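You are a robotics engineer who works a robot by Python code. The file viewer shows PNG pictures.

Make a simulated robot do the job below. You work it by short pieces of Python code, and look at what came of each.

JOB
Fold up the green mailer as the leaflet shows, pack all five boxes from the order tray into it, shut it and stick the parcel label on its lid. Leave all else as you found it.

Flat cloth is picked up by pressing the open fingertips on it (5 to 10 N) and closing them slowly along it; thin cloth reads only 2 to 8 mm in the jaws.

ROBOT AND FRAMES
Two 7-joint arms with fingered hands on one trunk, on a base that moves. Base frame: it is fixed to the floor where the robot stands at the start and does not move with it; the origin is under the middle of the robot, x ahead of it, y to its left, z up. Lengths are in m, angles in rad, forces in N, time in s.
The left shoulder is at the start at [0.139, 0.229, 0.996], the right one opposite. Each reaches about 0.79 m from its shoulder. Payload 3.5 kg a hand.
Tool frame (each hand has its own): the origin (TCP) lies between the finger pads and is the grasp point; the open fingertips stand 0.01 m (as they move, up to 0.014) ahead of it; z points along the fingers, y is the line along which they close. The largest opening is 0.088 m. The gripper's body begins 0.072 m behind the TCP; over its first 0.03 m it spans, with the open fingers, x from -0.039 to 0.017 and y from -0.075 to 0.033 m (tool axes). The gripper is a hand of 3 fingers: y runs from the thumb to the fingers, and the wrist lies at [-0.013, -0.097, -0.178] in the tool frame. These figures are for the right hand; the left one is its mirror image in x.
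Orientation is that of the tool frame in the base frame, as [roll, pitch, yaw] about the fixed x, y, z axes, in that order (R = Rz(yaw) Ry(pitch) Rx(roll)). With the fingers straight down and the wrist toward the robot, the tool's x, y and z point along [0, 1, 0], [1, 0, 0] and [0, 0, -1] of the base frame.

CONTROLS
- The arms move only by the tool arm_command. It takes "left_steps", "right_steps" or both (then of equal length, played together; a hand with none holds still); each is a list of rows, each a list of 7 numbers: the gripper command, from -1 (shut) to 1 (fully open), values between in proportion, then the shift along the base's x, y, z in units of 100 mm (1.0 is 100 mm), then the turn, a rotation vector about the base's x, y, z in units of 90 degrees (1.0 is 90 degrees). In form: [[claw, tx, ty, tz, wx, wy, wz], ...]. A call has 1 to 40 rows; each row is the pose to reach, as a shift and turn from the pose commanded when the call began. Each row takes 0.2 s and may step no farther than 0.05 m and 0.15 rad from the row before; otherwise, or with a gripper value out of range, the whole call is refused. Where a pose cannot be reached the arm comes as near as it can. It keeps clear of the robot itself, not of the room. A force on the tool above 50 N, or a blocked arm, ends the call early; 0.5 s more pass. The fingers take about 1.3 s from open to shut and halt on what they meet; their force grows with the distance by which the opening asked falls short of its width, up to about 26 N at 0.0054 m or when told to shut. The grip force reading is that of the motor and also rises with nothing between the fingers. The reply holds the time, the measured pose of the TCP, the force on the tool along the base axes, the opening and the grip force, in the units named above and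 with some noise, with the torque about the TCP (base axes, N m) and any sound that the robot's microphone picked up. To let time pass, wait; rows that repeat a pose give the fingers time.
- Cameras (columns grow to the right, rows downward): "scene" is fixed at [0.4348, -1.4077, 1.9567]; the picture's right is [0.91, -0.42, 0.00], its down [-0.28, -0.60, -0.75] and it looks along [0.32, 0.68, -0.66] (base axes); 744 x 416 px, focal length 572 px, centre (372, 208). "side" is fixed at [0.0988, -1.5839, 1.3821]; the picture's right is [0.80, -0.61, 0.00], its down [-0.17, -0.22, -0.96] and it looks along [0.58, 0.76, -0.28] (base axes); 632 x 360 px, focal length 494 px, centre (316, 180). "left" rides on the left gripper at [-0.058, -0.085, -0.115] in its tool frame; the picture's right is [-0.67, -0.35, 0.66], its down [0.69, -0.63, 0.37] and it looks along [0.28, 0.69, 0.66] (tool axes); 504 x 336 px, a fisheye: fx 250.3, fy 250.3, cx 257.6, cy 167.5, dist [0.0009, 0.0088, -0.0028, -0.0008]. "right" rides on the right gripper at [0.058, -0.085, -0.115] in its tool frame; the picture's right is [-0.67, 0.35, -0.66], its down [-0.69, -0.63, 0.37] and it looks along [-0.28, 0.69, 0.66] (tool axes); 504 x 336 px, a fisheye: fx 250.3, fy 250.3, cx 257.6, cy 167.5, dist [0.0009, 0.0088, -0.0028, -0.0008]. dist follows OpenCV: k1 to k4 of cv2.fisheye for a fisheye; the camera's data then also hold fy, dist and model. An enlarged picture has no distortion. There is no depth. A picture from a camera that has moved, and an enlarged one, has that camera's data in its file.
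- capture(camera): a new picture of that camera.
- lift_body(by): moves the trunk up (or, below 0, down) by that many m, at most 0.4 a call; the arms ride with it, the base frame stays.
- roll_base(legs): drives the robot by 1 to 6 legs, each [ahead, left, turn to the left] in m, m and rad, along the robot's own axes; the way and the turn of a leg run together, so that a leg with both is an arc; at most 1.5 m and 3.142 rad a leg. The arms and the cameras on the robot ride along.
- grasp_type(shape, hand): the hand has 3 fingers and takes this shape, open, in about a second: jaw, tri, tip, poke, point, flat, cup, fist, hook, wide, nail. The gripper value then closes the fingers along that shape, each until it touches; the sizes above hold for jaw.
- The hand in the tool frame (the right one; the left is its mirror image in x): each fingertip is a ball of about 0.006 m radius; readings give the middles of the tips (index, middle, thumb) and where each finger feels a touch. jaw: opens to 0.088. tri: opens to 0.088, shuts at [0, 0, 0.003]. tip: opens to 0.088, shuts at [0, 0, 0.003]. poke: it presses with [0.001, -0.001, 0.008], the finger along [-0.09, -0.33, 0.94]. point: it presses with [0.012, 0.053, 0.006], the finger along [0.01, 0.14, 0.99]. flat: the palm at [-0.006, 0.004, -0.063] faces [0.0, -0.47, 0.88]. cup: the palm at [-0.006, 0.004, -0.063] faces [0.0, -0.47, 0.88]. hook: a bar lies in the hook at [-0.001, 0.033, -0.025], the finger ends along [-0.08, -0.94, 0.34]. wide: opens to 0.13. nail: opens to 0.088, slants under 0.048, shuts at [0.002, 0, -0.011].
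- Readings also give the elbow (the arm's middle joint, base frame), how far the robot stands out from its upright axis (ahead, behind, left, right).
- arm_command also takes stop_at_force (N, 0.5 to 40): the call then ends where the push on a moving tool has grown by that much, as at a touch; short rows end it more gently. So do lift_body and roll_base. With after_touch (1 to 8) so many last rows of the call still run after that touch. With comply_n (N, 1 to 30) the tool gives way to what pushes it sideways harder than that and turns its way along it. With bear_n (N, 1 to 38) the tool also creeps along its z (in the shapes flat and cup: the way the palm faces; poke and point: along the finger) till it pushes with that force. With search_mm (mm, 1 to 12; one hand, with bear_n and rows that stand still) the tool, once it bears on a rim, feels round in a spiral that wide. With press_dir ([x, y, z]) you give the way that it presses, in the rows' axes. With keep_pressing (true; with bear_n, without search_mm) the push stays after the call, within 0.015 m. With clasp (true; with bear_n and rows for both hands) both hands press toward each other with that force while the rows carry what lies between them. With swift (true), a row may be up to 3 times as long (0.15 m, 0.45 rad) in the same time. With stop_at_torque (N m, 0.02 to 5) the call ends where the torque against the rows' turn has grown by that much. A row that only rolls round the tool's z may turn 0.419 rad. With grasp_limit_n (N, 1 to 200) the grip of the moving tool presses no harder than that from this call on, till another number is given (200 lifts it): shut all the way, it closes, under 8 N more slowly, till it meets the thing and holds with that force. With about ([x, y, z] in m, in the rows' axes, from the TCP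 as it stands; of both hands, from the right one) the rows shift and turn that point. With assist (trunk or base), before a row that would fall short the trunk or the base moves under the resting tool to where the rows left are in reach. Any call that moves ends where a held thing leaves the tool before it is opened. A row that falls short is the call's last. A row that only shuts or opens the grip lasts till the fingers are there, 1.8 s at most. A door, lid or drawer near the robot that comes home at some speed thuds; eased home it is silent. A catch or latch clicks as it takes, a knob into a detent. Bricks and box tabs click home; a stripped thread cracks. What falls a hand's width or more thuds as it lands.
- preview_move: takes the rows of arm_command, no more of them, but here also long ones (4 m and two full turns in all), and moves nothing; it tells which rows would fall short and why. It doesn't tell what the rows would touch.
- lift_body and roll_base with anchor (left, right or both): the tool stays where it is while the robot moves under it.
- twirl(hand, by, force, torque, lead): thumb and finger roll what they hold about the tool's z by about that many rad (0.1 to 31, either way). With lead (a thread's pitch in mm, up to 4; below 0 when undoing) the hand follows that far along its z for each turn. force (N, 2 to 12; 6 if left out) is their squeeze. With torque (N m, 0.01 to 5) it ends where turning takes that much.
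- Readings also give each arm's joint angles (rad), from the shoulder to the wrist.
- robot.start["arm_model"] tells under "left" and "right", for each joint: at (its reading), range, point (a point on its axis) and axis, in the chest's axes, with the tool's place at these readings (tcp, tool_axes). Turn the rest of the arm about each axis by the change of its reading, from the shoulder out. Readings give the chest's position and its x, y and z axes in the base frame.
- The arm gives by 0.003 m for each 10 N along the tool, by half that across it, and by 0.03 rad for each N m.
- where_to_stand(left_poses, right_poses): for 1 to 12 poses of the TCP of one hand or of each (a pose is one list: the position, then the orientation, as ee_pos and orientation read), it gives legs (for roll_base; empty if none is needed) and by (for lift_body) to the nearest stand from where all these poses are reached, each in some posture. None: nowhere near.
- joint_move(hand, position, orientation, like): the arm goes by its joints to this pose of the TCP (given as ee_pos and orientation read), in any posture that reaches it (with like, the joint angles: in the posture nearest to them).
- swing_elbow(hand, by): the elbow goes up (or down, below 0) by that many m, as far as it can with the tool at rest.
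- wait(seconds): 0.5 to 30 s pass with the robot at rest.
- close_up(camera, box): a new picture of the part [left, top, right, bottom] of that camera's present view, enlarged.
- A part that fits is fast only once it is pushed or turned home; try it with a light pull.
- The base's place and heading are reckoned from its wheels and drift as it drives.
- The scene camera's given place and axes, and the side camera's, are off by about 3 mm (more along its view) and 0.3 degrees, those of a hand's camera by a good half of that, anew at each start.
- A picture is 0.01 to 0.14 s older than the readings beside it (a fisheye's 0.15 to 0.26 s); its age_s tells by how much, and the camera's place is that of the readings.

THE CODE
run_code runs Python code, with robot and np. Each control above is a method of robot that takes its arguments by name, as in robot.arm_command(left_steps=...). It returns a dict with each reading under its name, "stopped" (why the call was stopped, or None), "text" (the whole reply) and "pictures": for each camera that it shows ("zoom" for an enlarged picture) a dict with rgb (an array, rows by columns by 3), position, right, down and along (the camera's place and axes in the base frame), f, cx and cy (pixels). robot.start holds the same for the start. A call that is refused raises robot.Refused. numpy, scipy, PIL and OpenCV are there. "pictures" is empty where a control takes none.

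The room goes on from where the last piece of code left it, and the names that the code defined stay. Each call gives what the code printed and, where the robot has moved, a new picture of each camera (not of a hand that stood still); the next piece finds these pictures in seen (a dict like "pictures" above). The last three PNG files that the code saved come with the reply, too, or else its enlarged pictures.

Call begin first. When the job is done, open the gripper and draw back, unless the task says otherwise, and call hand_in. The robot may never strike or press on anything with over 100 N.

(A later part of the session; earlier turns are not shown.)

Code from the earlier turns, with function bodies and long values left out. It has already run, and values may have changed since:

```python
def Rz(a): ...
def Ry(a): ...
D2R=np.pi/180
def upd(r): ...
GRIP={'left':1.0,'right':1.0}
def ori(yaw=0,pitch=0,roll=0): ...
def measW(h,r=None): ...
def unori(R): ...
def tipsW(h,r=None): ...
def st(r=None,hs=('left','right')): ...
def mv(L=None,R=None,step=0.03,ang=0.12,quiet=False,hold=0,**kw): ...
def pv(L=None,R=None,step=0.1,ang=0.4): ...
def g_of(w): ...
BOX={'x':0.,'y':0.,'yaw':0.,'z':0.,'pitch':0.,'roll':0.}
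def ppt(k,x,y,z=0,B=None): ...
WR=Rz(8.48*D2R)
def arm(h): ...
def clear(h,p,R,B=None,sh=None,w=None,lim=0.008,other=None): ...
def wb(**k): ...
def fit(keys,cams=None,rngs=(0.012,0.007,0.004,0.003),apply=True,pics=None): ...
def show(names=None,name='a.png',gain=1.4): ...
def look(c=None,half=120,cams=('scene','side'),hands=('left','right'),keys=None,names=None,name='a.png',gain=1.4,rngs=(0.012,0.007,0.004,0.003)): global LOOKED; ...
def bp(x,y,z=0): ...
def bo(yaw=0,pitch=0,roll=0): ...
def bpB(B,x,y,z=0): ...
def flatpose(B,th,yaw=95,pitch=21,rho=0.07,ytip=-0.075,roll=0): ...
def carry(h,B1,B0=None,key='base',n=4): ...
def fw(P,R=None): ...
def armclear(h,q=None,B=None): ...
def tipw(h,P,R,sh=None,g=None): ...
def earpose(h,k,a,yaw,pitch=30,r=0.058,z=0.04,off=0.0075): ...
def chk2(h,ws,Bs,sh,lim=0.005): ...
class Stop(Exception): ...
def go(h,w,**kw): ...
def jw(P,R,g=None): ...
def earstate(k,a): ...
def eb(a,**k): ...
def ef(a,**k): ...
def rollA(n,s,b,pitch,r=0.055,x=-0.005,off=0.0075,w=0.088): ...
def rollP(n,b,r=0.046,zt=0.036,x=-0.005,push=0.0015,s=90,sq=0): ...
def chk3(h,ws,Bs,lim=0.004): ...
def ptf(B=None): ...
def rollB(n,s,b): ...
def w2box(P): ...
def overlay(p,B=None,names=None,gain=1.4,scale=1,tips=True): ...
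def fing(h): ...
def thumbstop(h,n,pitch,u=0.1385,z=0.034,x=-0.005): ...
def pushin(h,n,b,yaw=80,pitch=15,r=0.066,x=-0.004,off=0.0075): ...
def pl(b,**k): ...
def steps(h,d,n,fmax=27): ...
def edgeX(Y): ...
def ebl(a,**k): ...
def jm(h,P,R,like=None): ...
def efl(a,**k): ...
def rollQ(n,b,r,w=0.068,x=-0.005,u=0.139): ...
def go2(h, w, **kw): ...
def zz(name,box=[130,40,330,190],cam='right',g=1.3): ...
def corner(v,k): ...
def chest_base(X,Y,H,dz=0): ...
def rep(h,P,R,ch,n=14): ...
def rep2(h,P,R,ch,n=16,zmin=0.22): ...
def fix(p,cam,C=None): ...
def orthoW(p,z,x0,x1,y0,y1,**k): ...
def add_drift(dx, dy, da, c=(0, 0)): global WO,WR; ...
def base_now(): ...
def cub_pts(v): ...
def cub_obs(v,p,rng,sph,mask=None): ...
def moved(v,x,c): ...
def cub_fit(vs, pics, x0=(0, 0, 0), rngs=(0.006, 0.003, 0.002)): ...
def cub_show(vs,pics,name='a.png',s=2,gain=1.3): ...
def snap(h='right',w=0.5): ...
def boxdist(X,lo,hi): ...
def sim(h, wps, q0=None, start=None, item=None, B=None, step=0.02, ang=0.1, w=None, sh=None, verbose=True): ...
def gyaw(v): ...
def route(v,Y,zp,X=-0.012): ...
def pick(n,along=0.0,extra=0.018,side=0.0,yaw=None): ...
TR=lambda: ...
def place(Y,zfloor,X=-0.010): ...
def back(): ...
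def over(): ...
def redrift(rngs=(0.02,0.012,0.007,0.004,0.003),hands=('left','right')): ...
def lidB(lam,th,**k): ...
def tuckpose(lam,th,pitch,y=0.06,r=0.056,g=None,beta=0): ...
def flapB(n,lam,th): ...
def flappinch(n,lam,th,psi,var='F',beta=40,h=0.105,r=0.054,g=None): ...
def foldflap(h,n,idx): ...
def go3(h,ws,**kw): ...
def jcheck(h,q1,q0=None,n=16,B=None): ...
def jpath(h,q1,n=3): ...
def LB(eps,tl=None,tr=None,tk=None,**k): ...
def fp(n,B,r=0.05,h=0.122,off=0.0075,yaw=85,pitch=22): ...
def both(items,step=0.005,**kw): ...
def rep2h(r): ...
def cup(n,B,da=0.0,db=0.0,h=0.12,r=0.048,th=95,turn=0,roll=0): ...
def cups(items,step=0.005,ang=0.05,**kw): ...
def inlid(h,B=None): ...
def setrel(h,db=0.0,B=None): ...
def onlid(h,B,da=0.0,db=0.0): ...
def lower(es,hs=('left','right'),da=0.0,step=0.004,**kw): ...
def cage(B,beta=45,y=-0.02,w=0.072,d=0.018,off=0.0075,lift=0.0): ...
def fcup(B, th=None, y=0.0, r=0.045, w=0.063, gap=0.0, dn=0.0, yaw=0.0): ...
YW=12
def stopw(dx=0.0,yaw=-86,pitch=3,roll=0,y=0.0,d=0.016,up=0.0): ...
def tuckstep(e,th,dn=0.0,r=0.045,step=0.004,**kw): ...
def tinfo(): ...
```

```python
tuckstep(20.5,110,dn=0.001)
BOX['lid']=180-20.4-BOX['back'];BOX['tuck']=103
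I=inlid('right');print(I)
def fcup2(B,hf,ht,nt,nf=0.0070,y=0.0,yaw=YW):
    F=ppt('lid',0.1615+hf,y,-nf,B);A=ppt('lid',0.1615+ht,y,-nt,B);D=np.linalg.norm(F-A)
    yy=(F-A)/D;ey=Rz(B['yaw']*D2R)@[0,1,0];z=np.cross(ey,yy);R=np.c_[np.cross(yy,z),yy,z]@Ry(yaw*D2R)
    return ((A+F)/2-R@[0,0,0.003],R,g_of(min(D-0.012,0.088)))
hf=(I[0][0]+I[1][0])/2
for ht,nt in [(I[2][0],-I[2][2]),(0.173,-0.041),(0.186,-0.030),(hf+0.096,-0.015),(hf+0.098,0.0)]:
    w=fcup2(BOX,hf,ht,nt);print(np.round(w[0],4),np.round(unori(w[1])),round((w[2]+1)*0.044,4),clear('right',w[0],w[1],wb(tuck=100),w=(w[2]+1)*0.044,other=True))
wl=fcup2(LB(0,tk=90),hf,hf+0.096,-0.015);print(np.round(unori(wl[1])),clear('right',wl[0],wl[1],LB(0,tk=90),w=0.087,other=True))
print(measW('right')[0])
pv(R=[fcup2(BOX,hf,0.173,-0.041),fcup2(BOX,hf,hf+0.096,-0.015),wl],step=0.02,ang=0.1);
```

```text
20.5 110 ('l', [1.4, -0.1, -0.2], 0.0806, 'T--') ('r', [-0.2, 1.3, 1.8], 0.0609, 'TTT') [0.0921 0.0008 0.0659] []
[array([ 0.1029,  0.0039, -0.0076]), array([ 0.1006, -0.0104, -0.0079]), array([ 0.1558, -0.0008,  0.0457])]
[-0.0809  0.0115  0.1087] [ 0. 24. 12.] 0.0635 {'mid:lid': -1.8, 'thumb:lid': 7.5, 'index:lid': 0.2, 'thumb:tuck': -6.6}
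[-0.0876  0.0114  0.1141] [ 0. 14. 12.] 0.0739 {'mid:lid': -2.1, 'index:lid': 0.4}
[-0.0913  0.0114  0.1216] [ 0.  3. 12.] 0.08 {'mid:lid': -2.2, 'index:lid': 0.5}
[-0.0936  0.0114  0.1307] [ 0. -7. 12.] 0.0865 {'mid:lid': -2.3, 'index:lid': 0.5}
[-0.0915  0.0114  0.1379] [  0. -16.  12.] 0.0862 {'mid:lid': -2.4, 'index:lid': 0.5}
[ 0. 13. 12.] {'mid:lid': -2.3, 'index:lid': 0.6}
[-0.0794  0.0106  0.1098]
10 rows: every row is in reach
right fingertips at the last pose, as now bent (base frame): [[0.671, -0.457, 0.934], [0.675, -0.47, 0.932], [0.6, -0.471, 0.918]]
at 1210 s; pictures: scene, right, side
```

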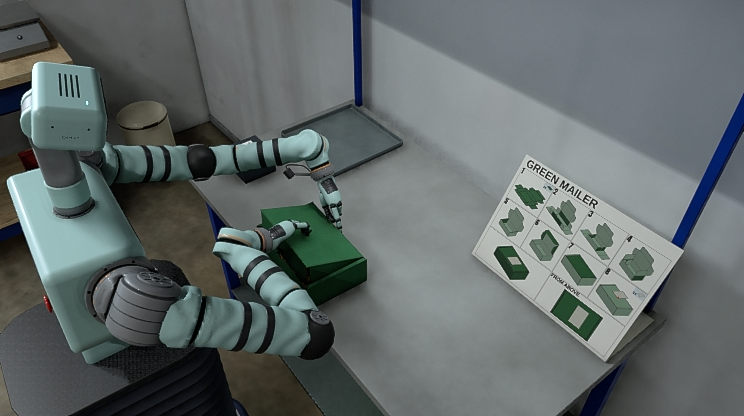

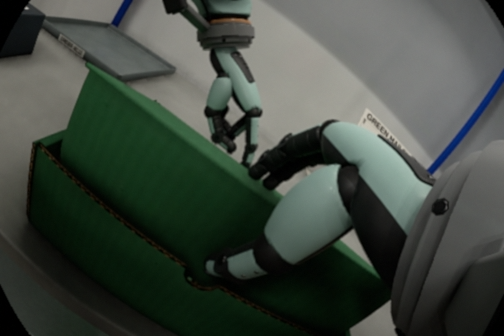

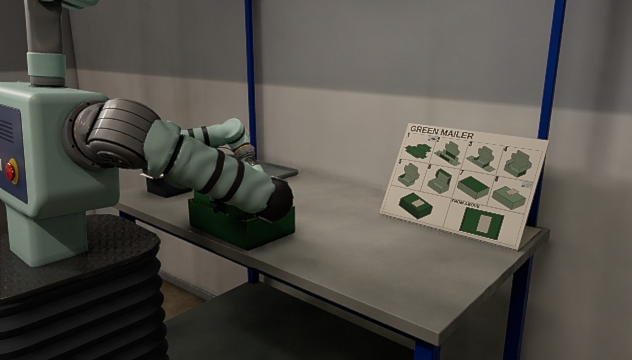

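```python
def rep3(r_,tag=''):
    Rb=Rz(BOX['yaw']*D2R)
    print(tag,*[(h[0],np.round(np.array(r_.get(h+'_mean force',r_[h+'_wrist_force']))@WR@Rb,1).tolist(),r_[h+'_width'],''.join('-' if (t is None or t=='-') else 'T' for t in r_.get(h+'_touch',[None]*3))) for h in('left','right')],[l for l in r_['text'].split('\n') if 'sound' in l or 'click' in l or 'heard' in l])
def mvr(w,tag='',h='right',step=0.004,ang=0.04,hold=2,**kw):
    for k in range(3):
        r_=mv(**{h[0].upper():[w]},step=step,ang=ang,quiet=True,hold=hold,**kw)
        if not(r_['stopped'] and 'held thing left' in r_['stopped']): break
        print('retry')
    rep3(r_,tag)
    if r_['stopped'] or 'out of reach' in r_['text']: st(r_);raise Stop(r_['stopped'] or 'reach')
    return r_
for ht,nt in [(0.166,-0.043),(0.176,-0.037),(0.186,-0.026),(hf+0.092,-0.012)]:
    mvr(fcup2(BOX,hf,ht,nt,nf=0.0078),(ht,nt));print(inlid('right'))
upd(robot.wait(seconds=0.5))
BOX['tuck']=99
look(keys='x y yaw lid back front',half=90,rngs=(0.005,0.003));tinfo()
```

```text
(0.166, -0.043) ('l', [1.0, 0.3, 0.4], 0.0806, 'T--') ('r', [0.1, -0.2, 0.4], 0.0701, 'TT-') []
[array([ 0.103 ,  0.0061, -0.0057]), array([ 0.0989, -0.0077, -0.0054]), array([0.1667, 0.0008, 0.0449])]
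(0.176, -0.037) ('l', [0.7, -0.1, 0.5], 0.0, 'T--') ('r', [-0.2, -0.0, -0.1], 0.0742, '---') []
[array([ 0.1046,  0.0041, -0.0095]), array([ 0.1029, -0.01  , -0.0079]), array([ 0.1793, -0.001 ,  0.0352])]
(0.186, -0.026) ('l', [1.0, -0.1, -0.3], 0.0804, 'T--') ('r', [0.5, -0.5, 2.0], 0.0784, '-T-') []
[array([ 0.1009,  0.0037, -0.01  ]), array([ 0.099 , -0.01  , -0.0077]), array([ 0.1848, -0.0009,  0.0234])]
(np.float64(0.19375), -0.012) ('l', [-0.2, 0.1, -0.1], 0.0, '---') ('r', [1.4, 0.3, 1.4], 0.0802, '-T-') []
[array([ 0.1021,  0.0064, -0.0086]), array([ 0.1009, -0.0081, -0.0051]), array([0.1937, 0.0014, 0.0121])]
fit {'x': '-36.8(0.3)', 'y': '13.2(0.3)', 'yaw': '0.4(0.1)', 'lid': '71.0(0.5)', 'back': '90.0(0.3)', 'front': '91.8(0.4)'} n 627 med 0.87
eps 19.0 tuck 99.0 thumb on tuck r 0.0020 y 0.0007 off -0.0303 tuck tip [-0.0833  0.      0.062 ] front top [-0.0812 -0.      0.079 ] fingers [array([ 0.1011,  0.0055, -0.0116]), array([ 0.1   , -0.009 , -0.0081])]
at 1217 s; pictures: scene, right, left, side, a.png
```

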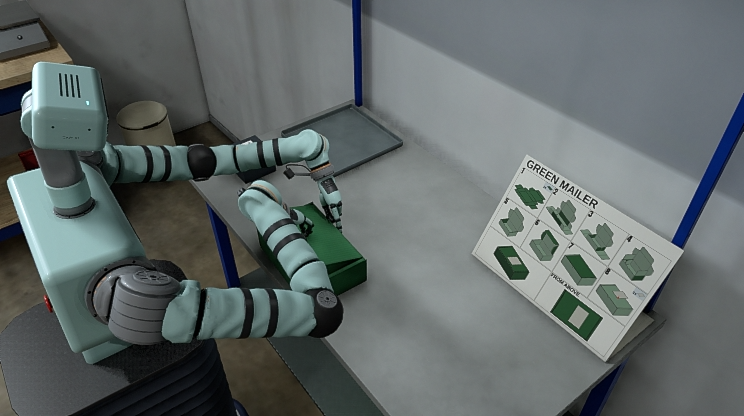

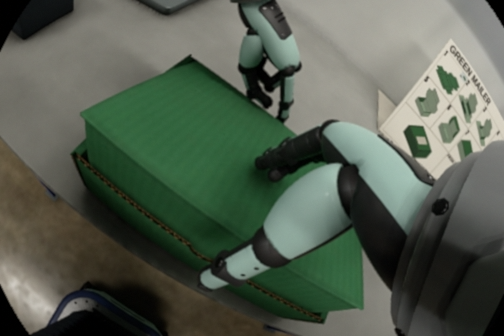

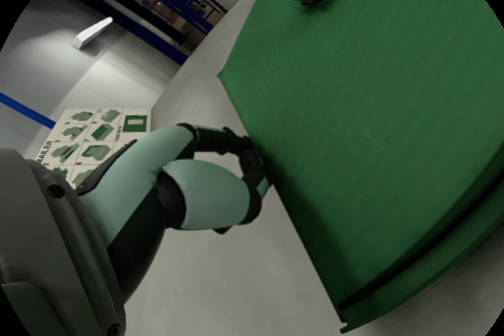

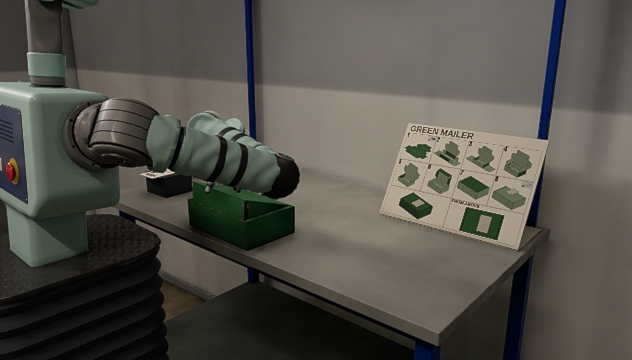

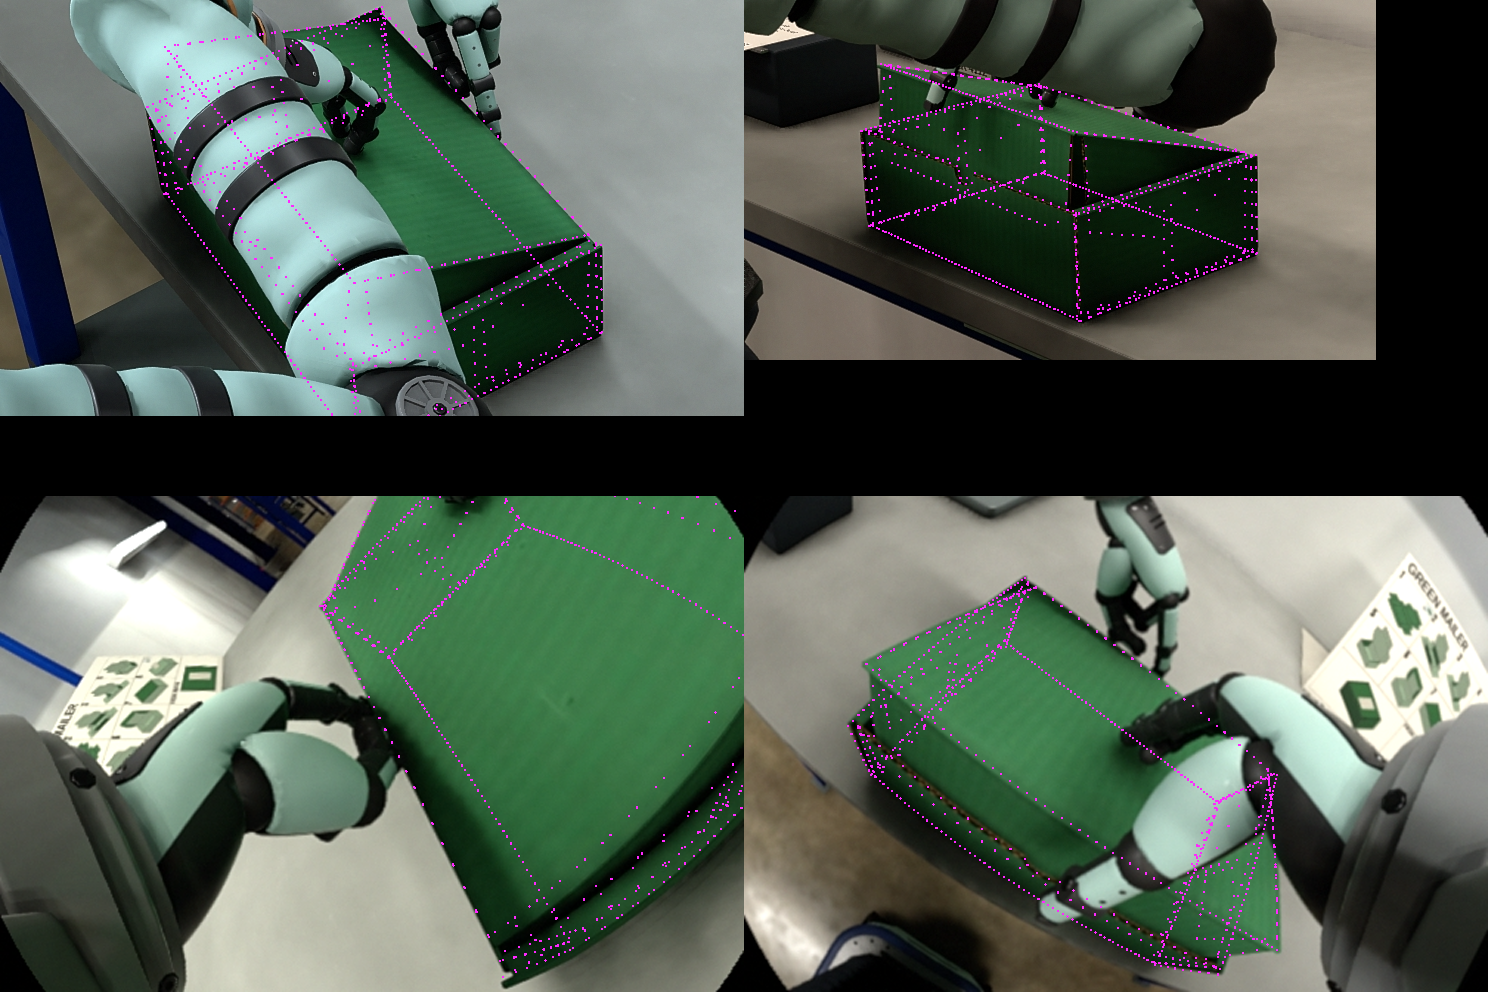

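```python
for e in (16,12,8,5,3,1.5):
    r_=mvr(fcup2(LB(e),hf,hf+0.092,-0.010,nf=0.0095),e,step=0.003)
    if np.linalg.norm(r_['right_mean force'])>9: break
BOX['lid']=180-e-BOX['back'];BOX['tuck']=91
upd(robot.wait(seconds=0.5))
look(keys='x y yaw lid back front',half=90,rngs=(0.004,0.003));tinfo()
```

```text
16 ('l', [0.2, -0.3, 0.1], 0.0, '---') ('r', [1.5, -0.3, 2.5], 0.081, '-T-') []
12 ('l', [0.3, 0.5, -0.2], 0.0, '---') ('r', [1.0, -0.4, 1.6], 0.08, '-T-') []
8 ('l', [0.3, 0.1, -0.1], 0.0, '---') ('r', [-0.0, -0.0, 3.7], 0.0809, '-T-') []
5 ('l', [0.2, -0.1, -0.1], 0.0, '---') ('r', [-0.2, 0.5, 4.2], 0.0801, '-T-') []
3 ('l', [0.1, -0.0, 0.1], 0.0, '---') ('r', [-0.4, 0.1, 4.1], 0.0812, '-T-') []
1.5 ('l', [0.3, -0.2, 0.2], 0.0, '---') ('r', [-0.3, -0.6, 3.2], 0.0803, '-T-') []
fit {'x': '-37.6(0.3)', 'y': '12.2(0.2)', 'yaw': '0.4(0.1)', 'lid': '89.7(0.5)', 'back': '89.9(0.4)', 'front': '93.1(0.6)'} n 627 med 0.62
eps 0.4 tuck 91.0 thumb on tuck r 0.0071 y 0.0016 off -0.0305 tuck tip [-0.0789  0.      0.0089] front top [-0.0795  0.      0.0789] fingers [array([ 0.1012,  0.0064, -0.0113]), array([ 0.1   , -0.0075, -0.0084])]
at 1226 s; pictures: scene, right, side, a.png
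```

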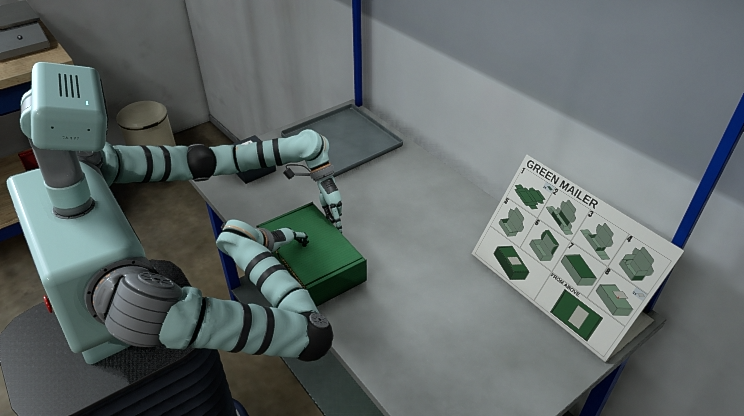

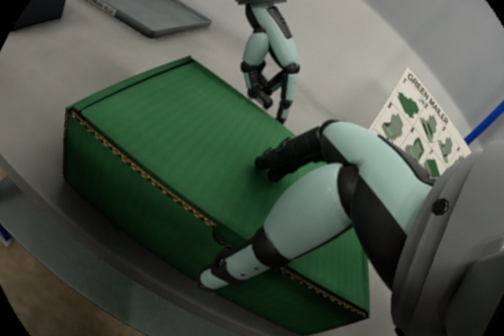

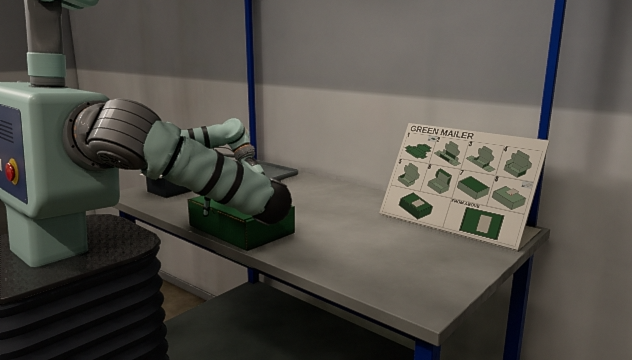

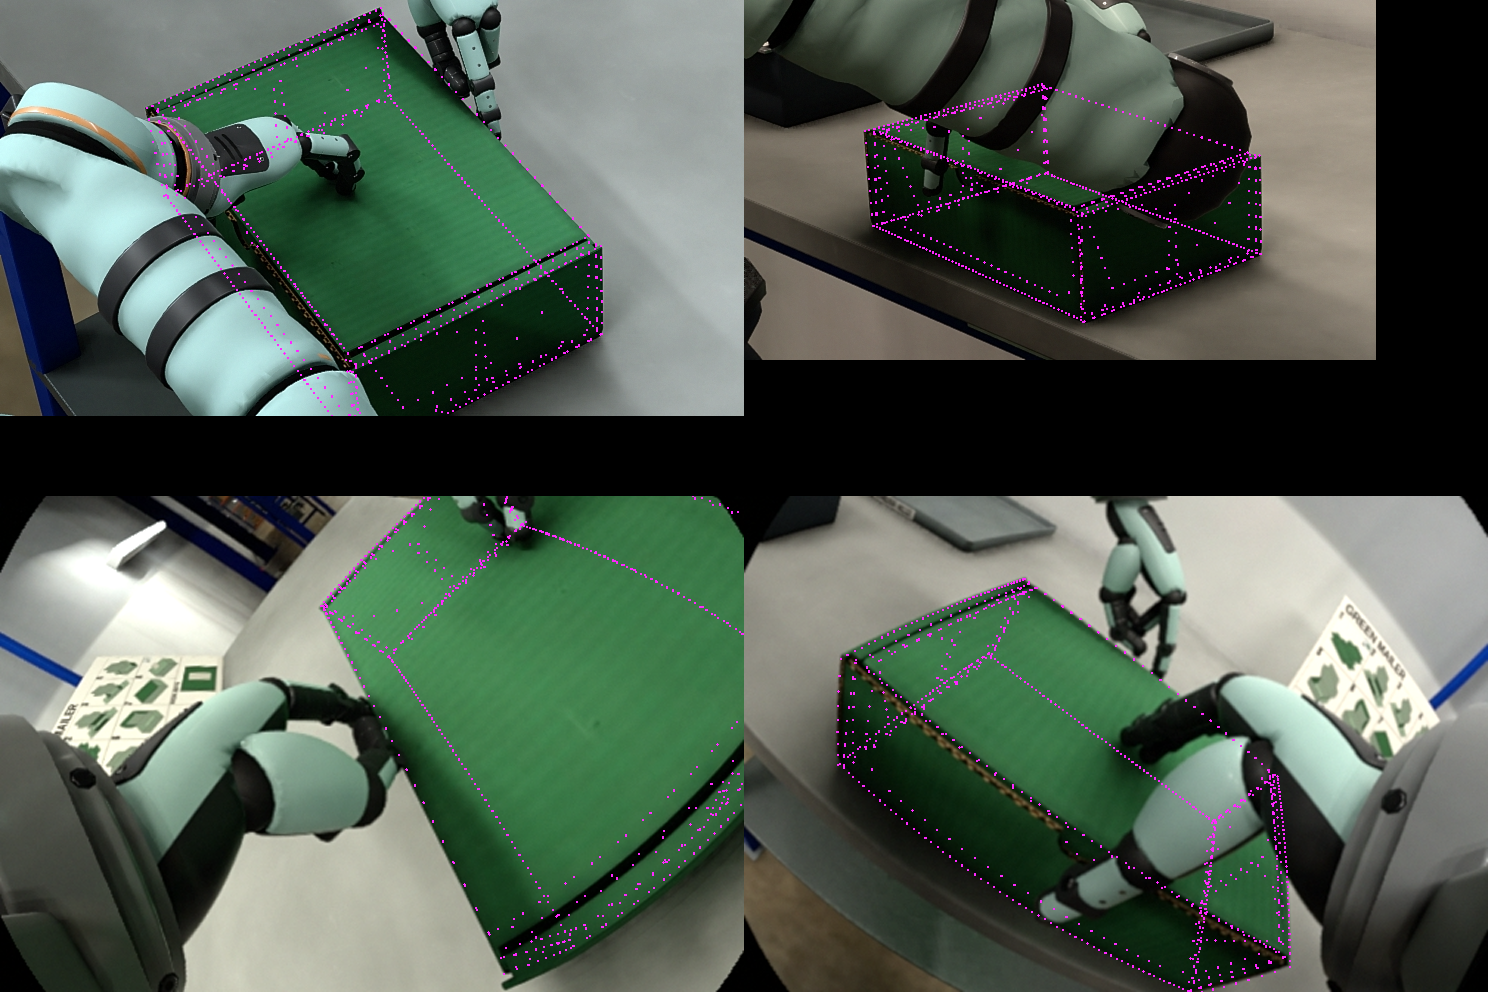

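```python
for k in range(5):
    r_=upd(robot.arm_command(right_steps=[[GRIP['right'],0,0,-0.01*t,0,0,0] for t in (0.5,1,1,1)]))
    rep3(r_,k);print(w2box(tipsW('right')[1]))
    if np.linalg.norm(r_['right_mean force'])>8 or r_['stopped']: break
r_=upd(robot.wait(seconds=6));rep3(r_,'held')
look(keys='x y yaw lid back front',half=90,rngs=(0.004,0.003));tinfo()
```

```text
0 ('l', [0.5, -0.1, -0.1], 0.0, '---') ('r', [-0.5, -1.3, 3.6], 0.0813, '-T-') []
[-0.0151 -0.0078  0.0874]
1 ('l', [0.4, -0.3, 0.2], 0.0, '---') ('r', [-0.8, -1.1, 3.4], 0.081, '-T-') []
[-0.0152 -0.0079  0.0878]
2 ('l', [0.2, -0.1, 0.2], 0.0, '---') ('r', [-0.0, -0.2, 3.7], 0.0808, '-T-') []
[-0.0161 -0.0075  0.0863]
3 ('l', [-0.3, 0.0, 0.1], 0.0, '---') ('r', [0.3, 0.6, 3.0], 0.081, '-T-') []
[-0.016  -0.0058  0.0862]
4 ('l', [-0.1, -0.2, 0.2], 0.0, '---') ('r', [0.5, 0.3, 2.7], 0.0811, '-T-') []
[-0.0155 -0.0065  0.0834]
held ('l', [0.1, -0.0, 0.0], 0.0, '---') ('r', [0.6, 0.3, 3.0], 0.081, '-T-') []
fit {'x': '-36.9(0.5)', 'y': '12.5(0.3)', 'yaw': '0.3(0.1)', 'lid': '90.2(0.6)', 'back': '90.2(0.4)', 'front': '91.5(0.6)'} n 627 med 0.85
eps -0.4 tuck 91.0 thumb on tuck r 0.0087 y 0.0017 off -0.0321 tuck tip [-0.0784 -0.      0.0068] front top [-0.0817 -0.      0.079 ] fingers [array([ 0.1025,  0.0069, -0.0084]), array([ 0.1017, -0.0071, -0.0051])]
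at 1237 s; pictures: scene, right, side, a.png
```

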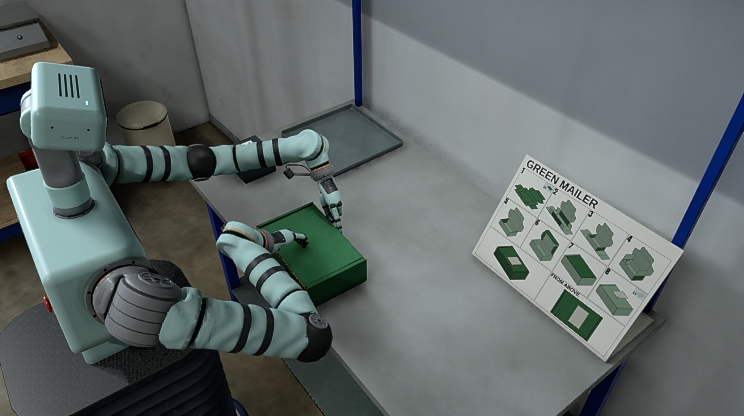

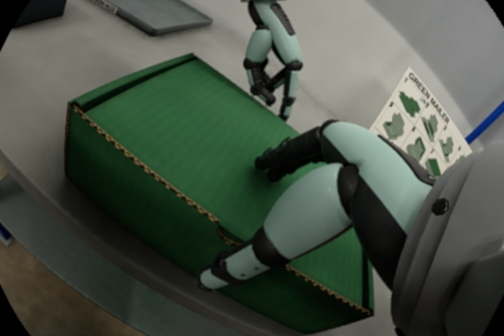

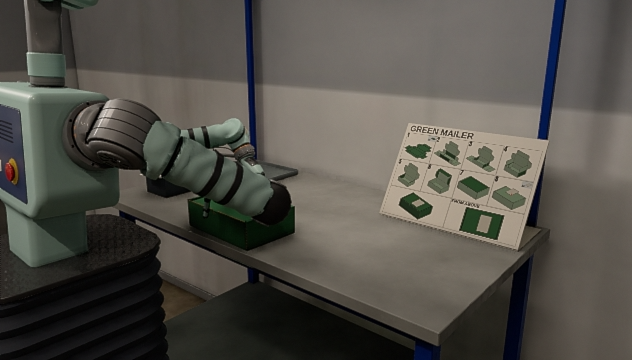

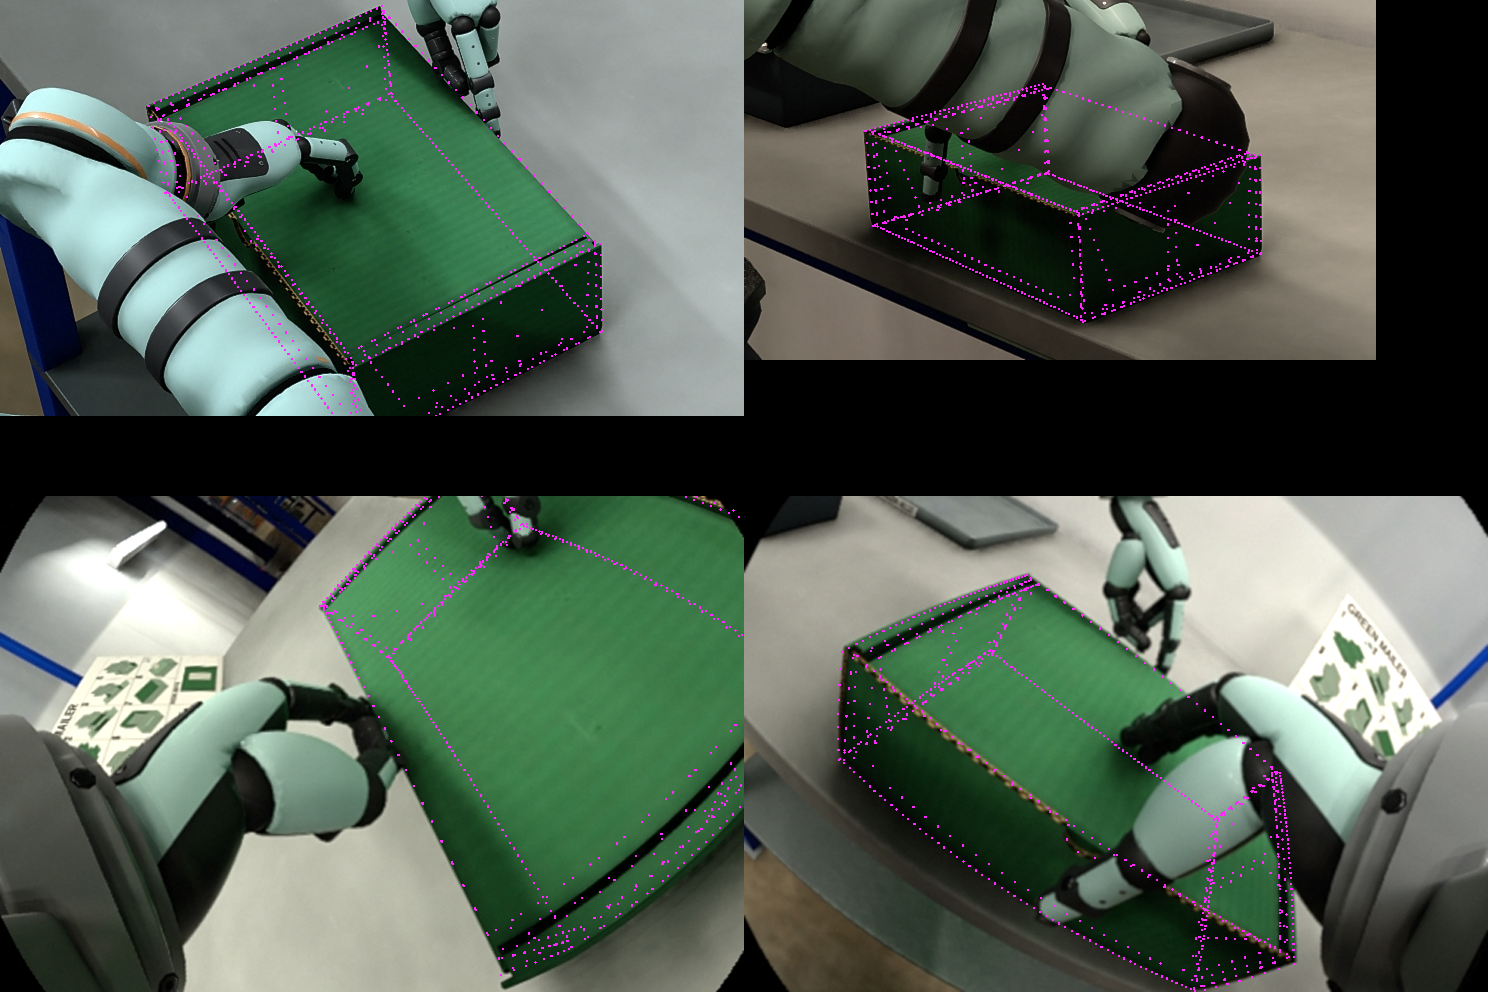

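```python
for k in range(5):
    r_=upd(robot.arm_command(right_steps=[[GRIP['right'],0,0,0.02*t,0,0,0] for t in (0.5,1,1,1)]))
    rep3(r_,k);print(w2box(tipsW('right')[1]),r_['stopped'])
r_=upd(robot.wait(seconds=3));rep3(r_,'waited')
look(keys='x y yaw lid back front',half=90,rngs=(0.004,0.003));tinfo()
```

```text
0 ('l', [0.1, -0.2, -0.1], 0.0, '---') ('r', [0.1, 0.3, 0.9], 0.0806, '-T-') []
[-0.0182 -0.0104  0.0844] None
1 ('l', [0.2, 0.2, -0.1], 0.0, '---') ('r', [-0.1, -0.0, -0.2], 0.0809, '---') []
[-0.0168 -0.0074  0.0853] None
2 ('l', [0.2, 0.0, 0.4], 0.0, '---') ('r', [0.1, -0.5, -0.1], 0.0809, '---') []
[-0.0162 -0.0091  0.0898] None
3 ('l', [-0.0, 0.1, 0.2], 0.0, '---') ('r', [-0.0, -0.1, 0.3], 0.0809, '---') []
[-0.0179 -0.0078  0.092 ] None
4 ('l', [0.1, 0.3, 0.1], 0.0, '---') ('r', [0.1, -0.1, -0.2], 0.0809, '---') []
[-0.0165 -0.0082  0.093 ] None
waited ('l', [0.0, 0.1, 0.0], 0.0, '---') ('r', [-0.1, -0.1, 0.1], 0.0809, '---') []
fit {'x': '-37.4(0.3)', 'y': '12.4(0.2)', 'yaw': '0.5(0.1)', 'lid': '90.5(0.6)', 'back': '90.0(0.4)', 'front': '90.7(0.5)'} n 624 med 0.72
eps -0.5 tuck 91.0 thumb on tuck r -0.0015 y 0.0010 off -0.0300 tuck tip [-0.0779  0.      0.0063] front top [-0.0828 -0.      0.079 ] fingers [array([ 0.1004,  0.0061, -0.0179]), array([ 0.0997, -0.0082, -0.0146])]
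at 1245 s; pictures: scene, right, side, a.png
```

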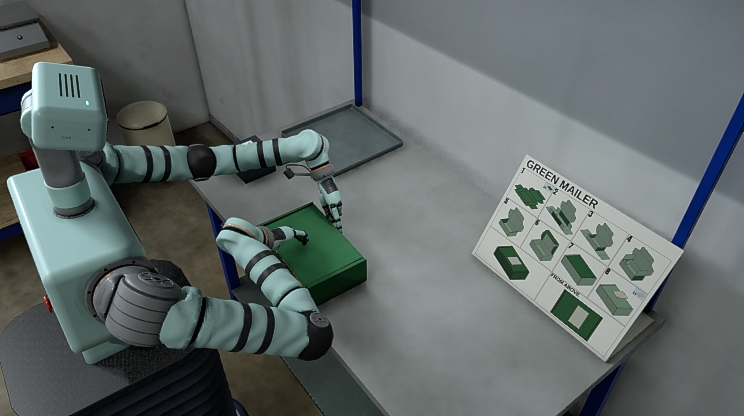

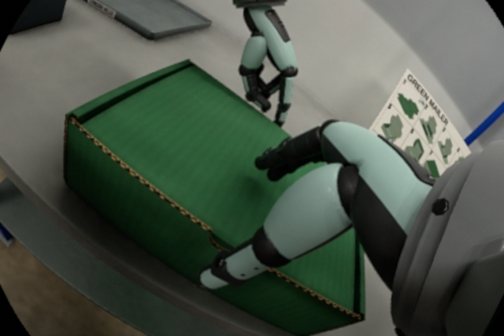

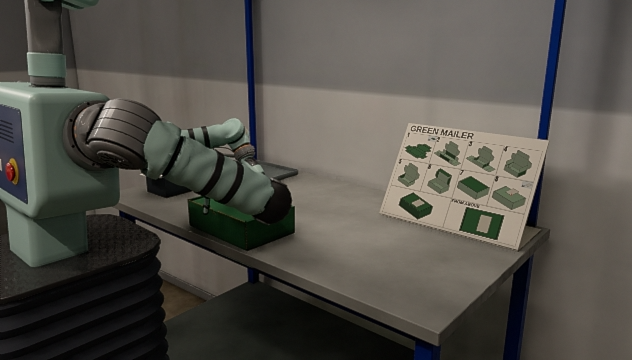

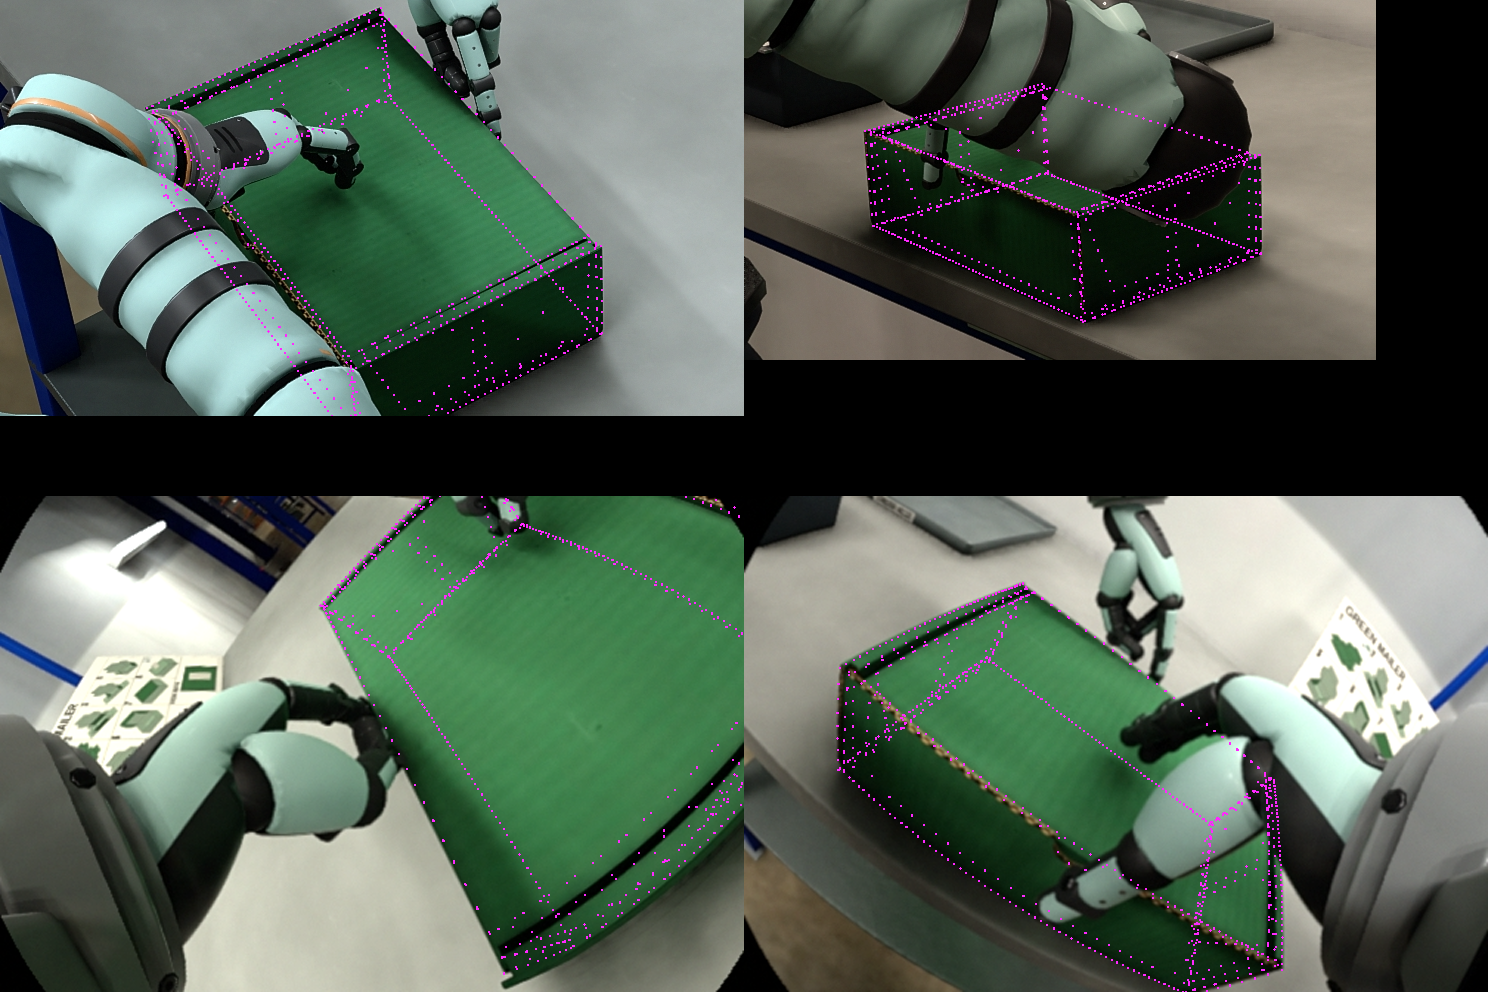

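```python
BOX['lid']=91.0
p,R=measW('left')
go('left',[(p+[0.006,0,0.004],R),(p+[0.008,0.01,0.06],R),(np.array([0.03,0.22,0.22]),bo(-60,15,0))],step=0.025)
# push with the right thumb on the front wall
def pushw(dx,z=0.05,y=0.0,pitch=42):
    R=bo(0,pitch,YW);th=np.array([0,-0.046,0.002]);P=bp(-0.0837-0.0075+dx,y,z)
    return (P-R@th,R,None)
for a in [(-0.015,0.07),(-0.012,0.052),(0,0.052)]:
    w=pushw(*a);print(np.round(w[0],3),clear('right',w[0],w[1],w=0.08))
print(np.round(unori(measW('right')[1])),w2box(tipsW('right')[2]))
ws=[pushw(-0.015,0.07),pushw(-0.012,0.052),pushw(0.04,0.052)]
sim('right',ws[:2]);pv(R=ws,step=0.03,ang=0.12);
```

```text
t=1247.8 stop=None
 l p=[0.0299 0.2196 0.2204] o=[-59.2  15.3   0.2] F=[-0.1 -0.1 -0.1] w=0.0000 g=0.1 tip0=[0.0465 0.1698 0.2345]
  > left joints allow a turn about the tool's z of: [1.222, -2.094]
[-0.111  0.011  0.102] {}
[-0.108  0.011  0.084] {}
[-0.096  0.011  0.084] {'thumb:front': 0.6, 'thumb:tuck': 4.7}
[ 0. 10. 12.] [-0.1101  0.002   0.0782]
0 mg 0.30 err 0.0000 e [-0.23 -0.32  0.18] [ 0.9  0.5 -1.5  2.2  0.1 -2.1  2.5] {'hand:front': 12, 'hand:lid': 13, 'hand:tuck': 13}
1 mg 0.38 err 0.0000 e [-0.23 -0.32  0.18] [ 0.9  0.5 -1.6  2.1  0.1 -2.   2.5] {'hand:front': 7, 'hand:lid': 17, 'hand:tuck': 11}
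8 rows: every row is in reach
right fingertips at the last pose, as now bent (base frame): [[0.718, -0.451, 0.965], [0.723, -0.464, 0.963], [0.65, -0.465, 0.902]]
at 1248 s; pictures: scene, left, side
```

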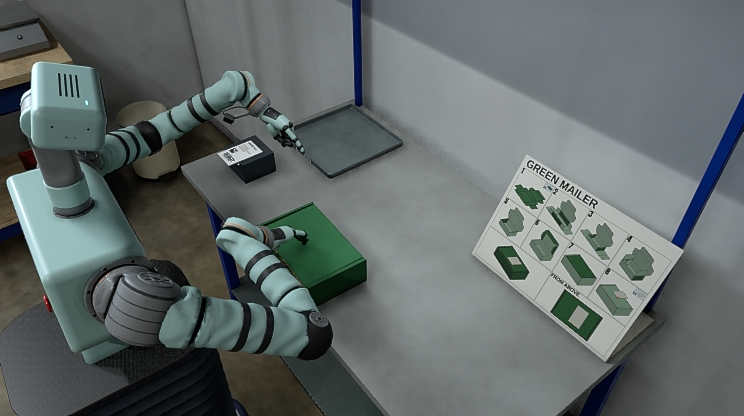

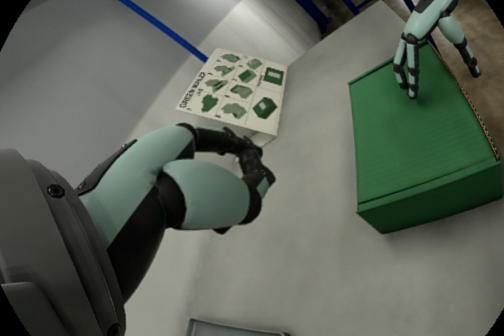

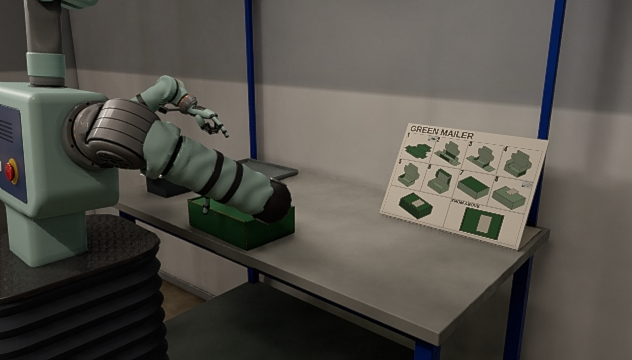

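```python
go3('right',ws[:2],step=0.01)
mvr(pushw(0.025,0.052,y=0.004),'push',step=0.004,stop_at_force=5)
BOX['x']+=0.024
upd(robot.wait(seconds=0.5))
look(keys='x y yaw',half=100,rngs=(0.01,0.005,0.003))
print(w2box(tipsW('right')[2]))
```

```text
t=1249.9 stop=None
 r p=[-0.1103  0.0112  0.1029] o=[ 0.6 41.8 11.6] F=[-0.4  0.6 -0.1] w=0.0809 g=0.1 tip0=[-0.0749  0.0175  0.1329]
  > right joints allow a turn about the tool's z of: [1.222, -3.491]
t=1250.7 stop=None
 r p=[-0.1086  0.0097  0.0823] o=[ 0.9 42.1 12.1] F=[-0.1 -0.2 -0.1] w=0.0809 g=0.1 tip0=[-0.0734  0.0162  0.1124]
  > right joints allow a turn about the tool's z of: [1.222, -3.491]
push ('l', [-0.6, 0.0, -0.1], 0.0, '---') ('r', [-1.0, 0.3, -0.1], 0.0796, '--T') []
fit {'x': '-17.3(0.2)', 'y': '12.0(0.2)', 'yaw': '-2.2(0.1)'} n 813 med 0.74
[-0.087   0.0005  0.0533]
at 1254 s; pictures: scene, right, side, a.png
```

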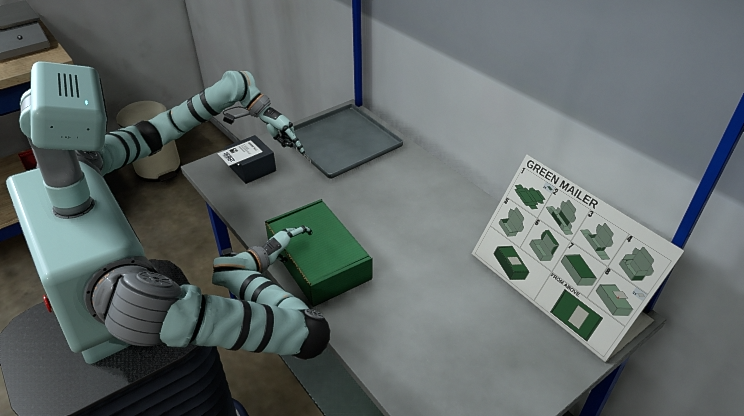

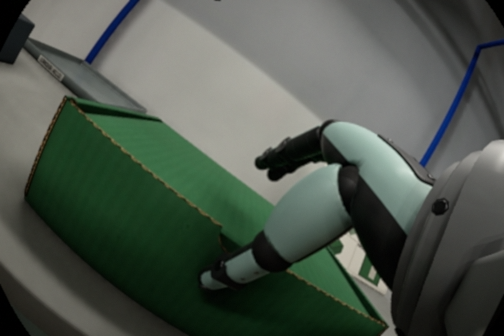

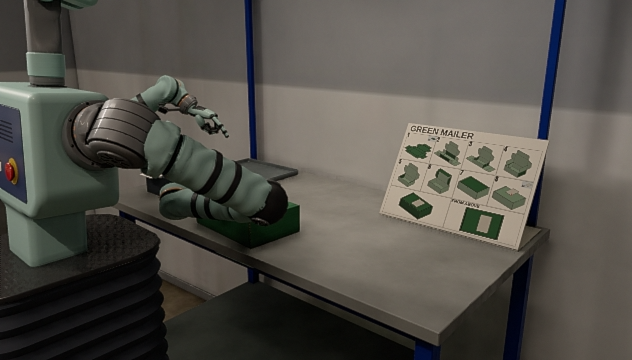

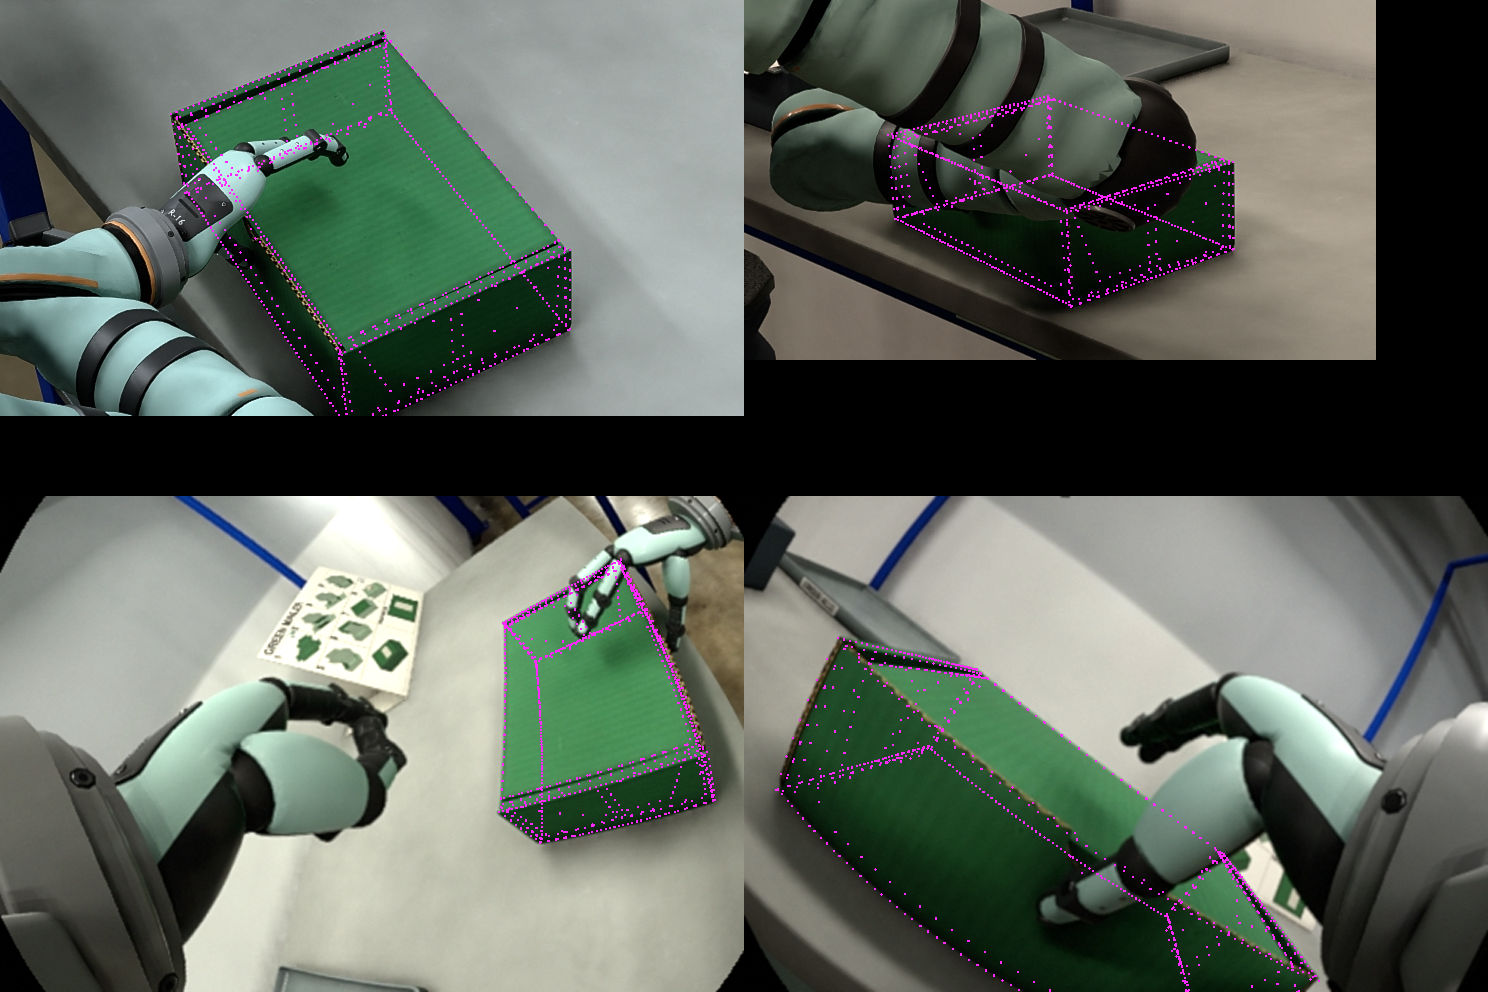

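```python
go3('right',[pushw(-0.004,0.052,y=0.0),pushw(-0.004,0.052,y=-0.014)],step=0.008)
mvr(pushw(0.036,0.052,y=-0.012),'push',step=0.004,stop_at_force=5)
BOX['x']+=0.032;BOX['yaw']=0
p,R=measW('right')
go('right',[(p+[-0.012,0,0.004],R),(p+[-0.015,-0.02,0.08],R),(np.array([-0.03,-0.17,0.2]),ori(15,25,0))],step=0.025)
upd(robot.wait(seconds=0.5))
look(keys='x y yaw',half=100,rngs=(0.012,0.006,0.003));arm('right')
```

```text
t=1254.7 stop=None
 r p=[-0.0804  0.0161  0.0836] o=[-2.2 41.6 12.2] F=[-0.9  0.9  0.6] w=0.0831 g=0.1 tip0=[-0.0446  0.0207  0.1135]
  > right joints allow a turn about the tool's z of: [1.222, -3.665]
t=1256.0 stop=None
 r p=[-0.0796 -0.001   0.0841] o=[-2.4 41.8 11.8] F=[ 0.2 -0.  -0.2] w=0.0831 g=0.0 tip0=[-0.0439  0.0035  0.1141]
  > right joints allow a turn about the tool's z of: [1.222, -3.665]
push ('l', [-0.1, 0.2, -0.2], 0.0, '---') ('r', [-0.7, 0.0, 0.3], 0.0838, '--T') []
t=1262.4 stop=None
 r p=[-0.0307 -0.1691  0.202 ] o=[14.9 25.2  0.1] F=[-0.6 -0.  -0.2] w=0.0800 g=0.1 tip0=[ 0.0095 -0.1527  0.2195]
  > right joints allow a turn about the tool's z of: [0.873, -0.873]
fit {'x': '13.1(0.2)', 'y': '14.0(0.2)', 'yaw': '-0.5(0.1)'} n 1173 med 0.84
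right q [ 1.311  1.4   -1.391  2.382  0.623 -1.155  1.887] elbow [-0.291  -0.4809  0.402 ] trunk [-0.287, 0.168]
at 1263 s; pictures: scene, right, side, a.png
```

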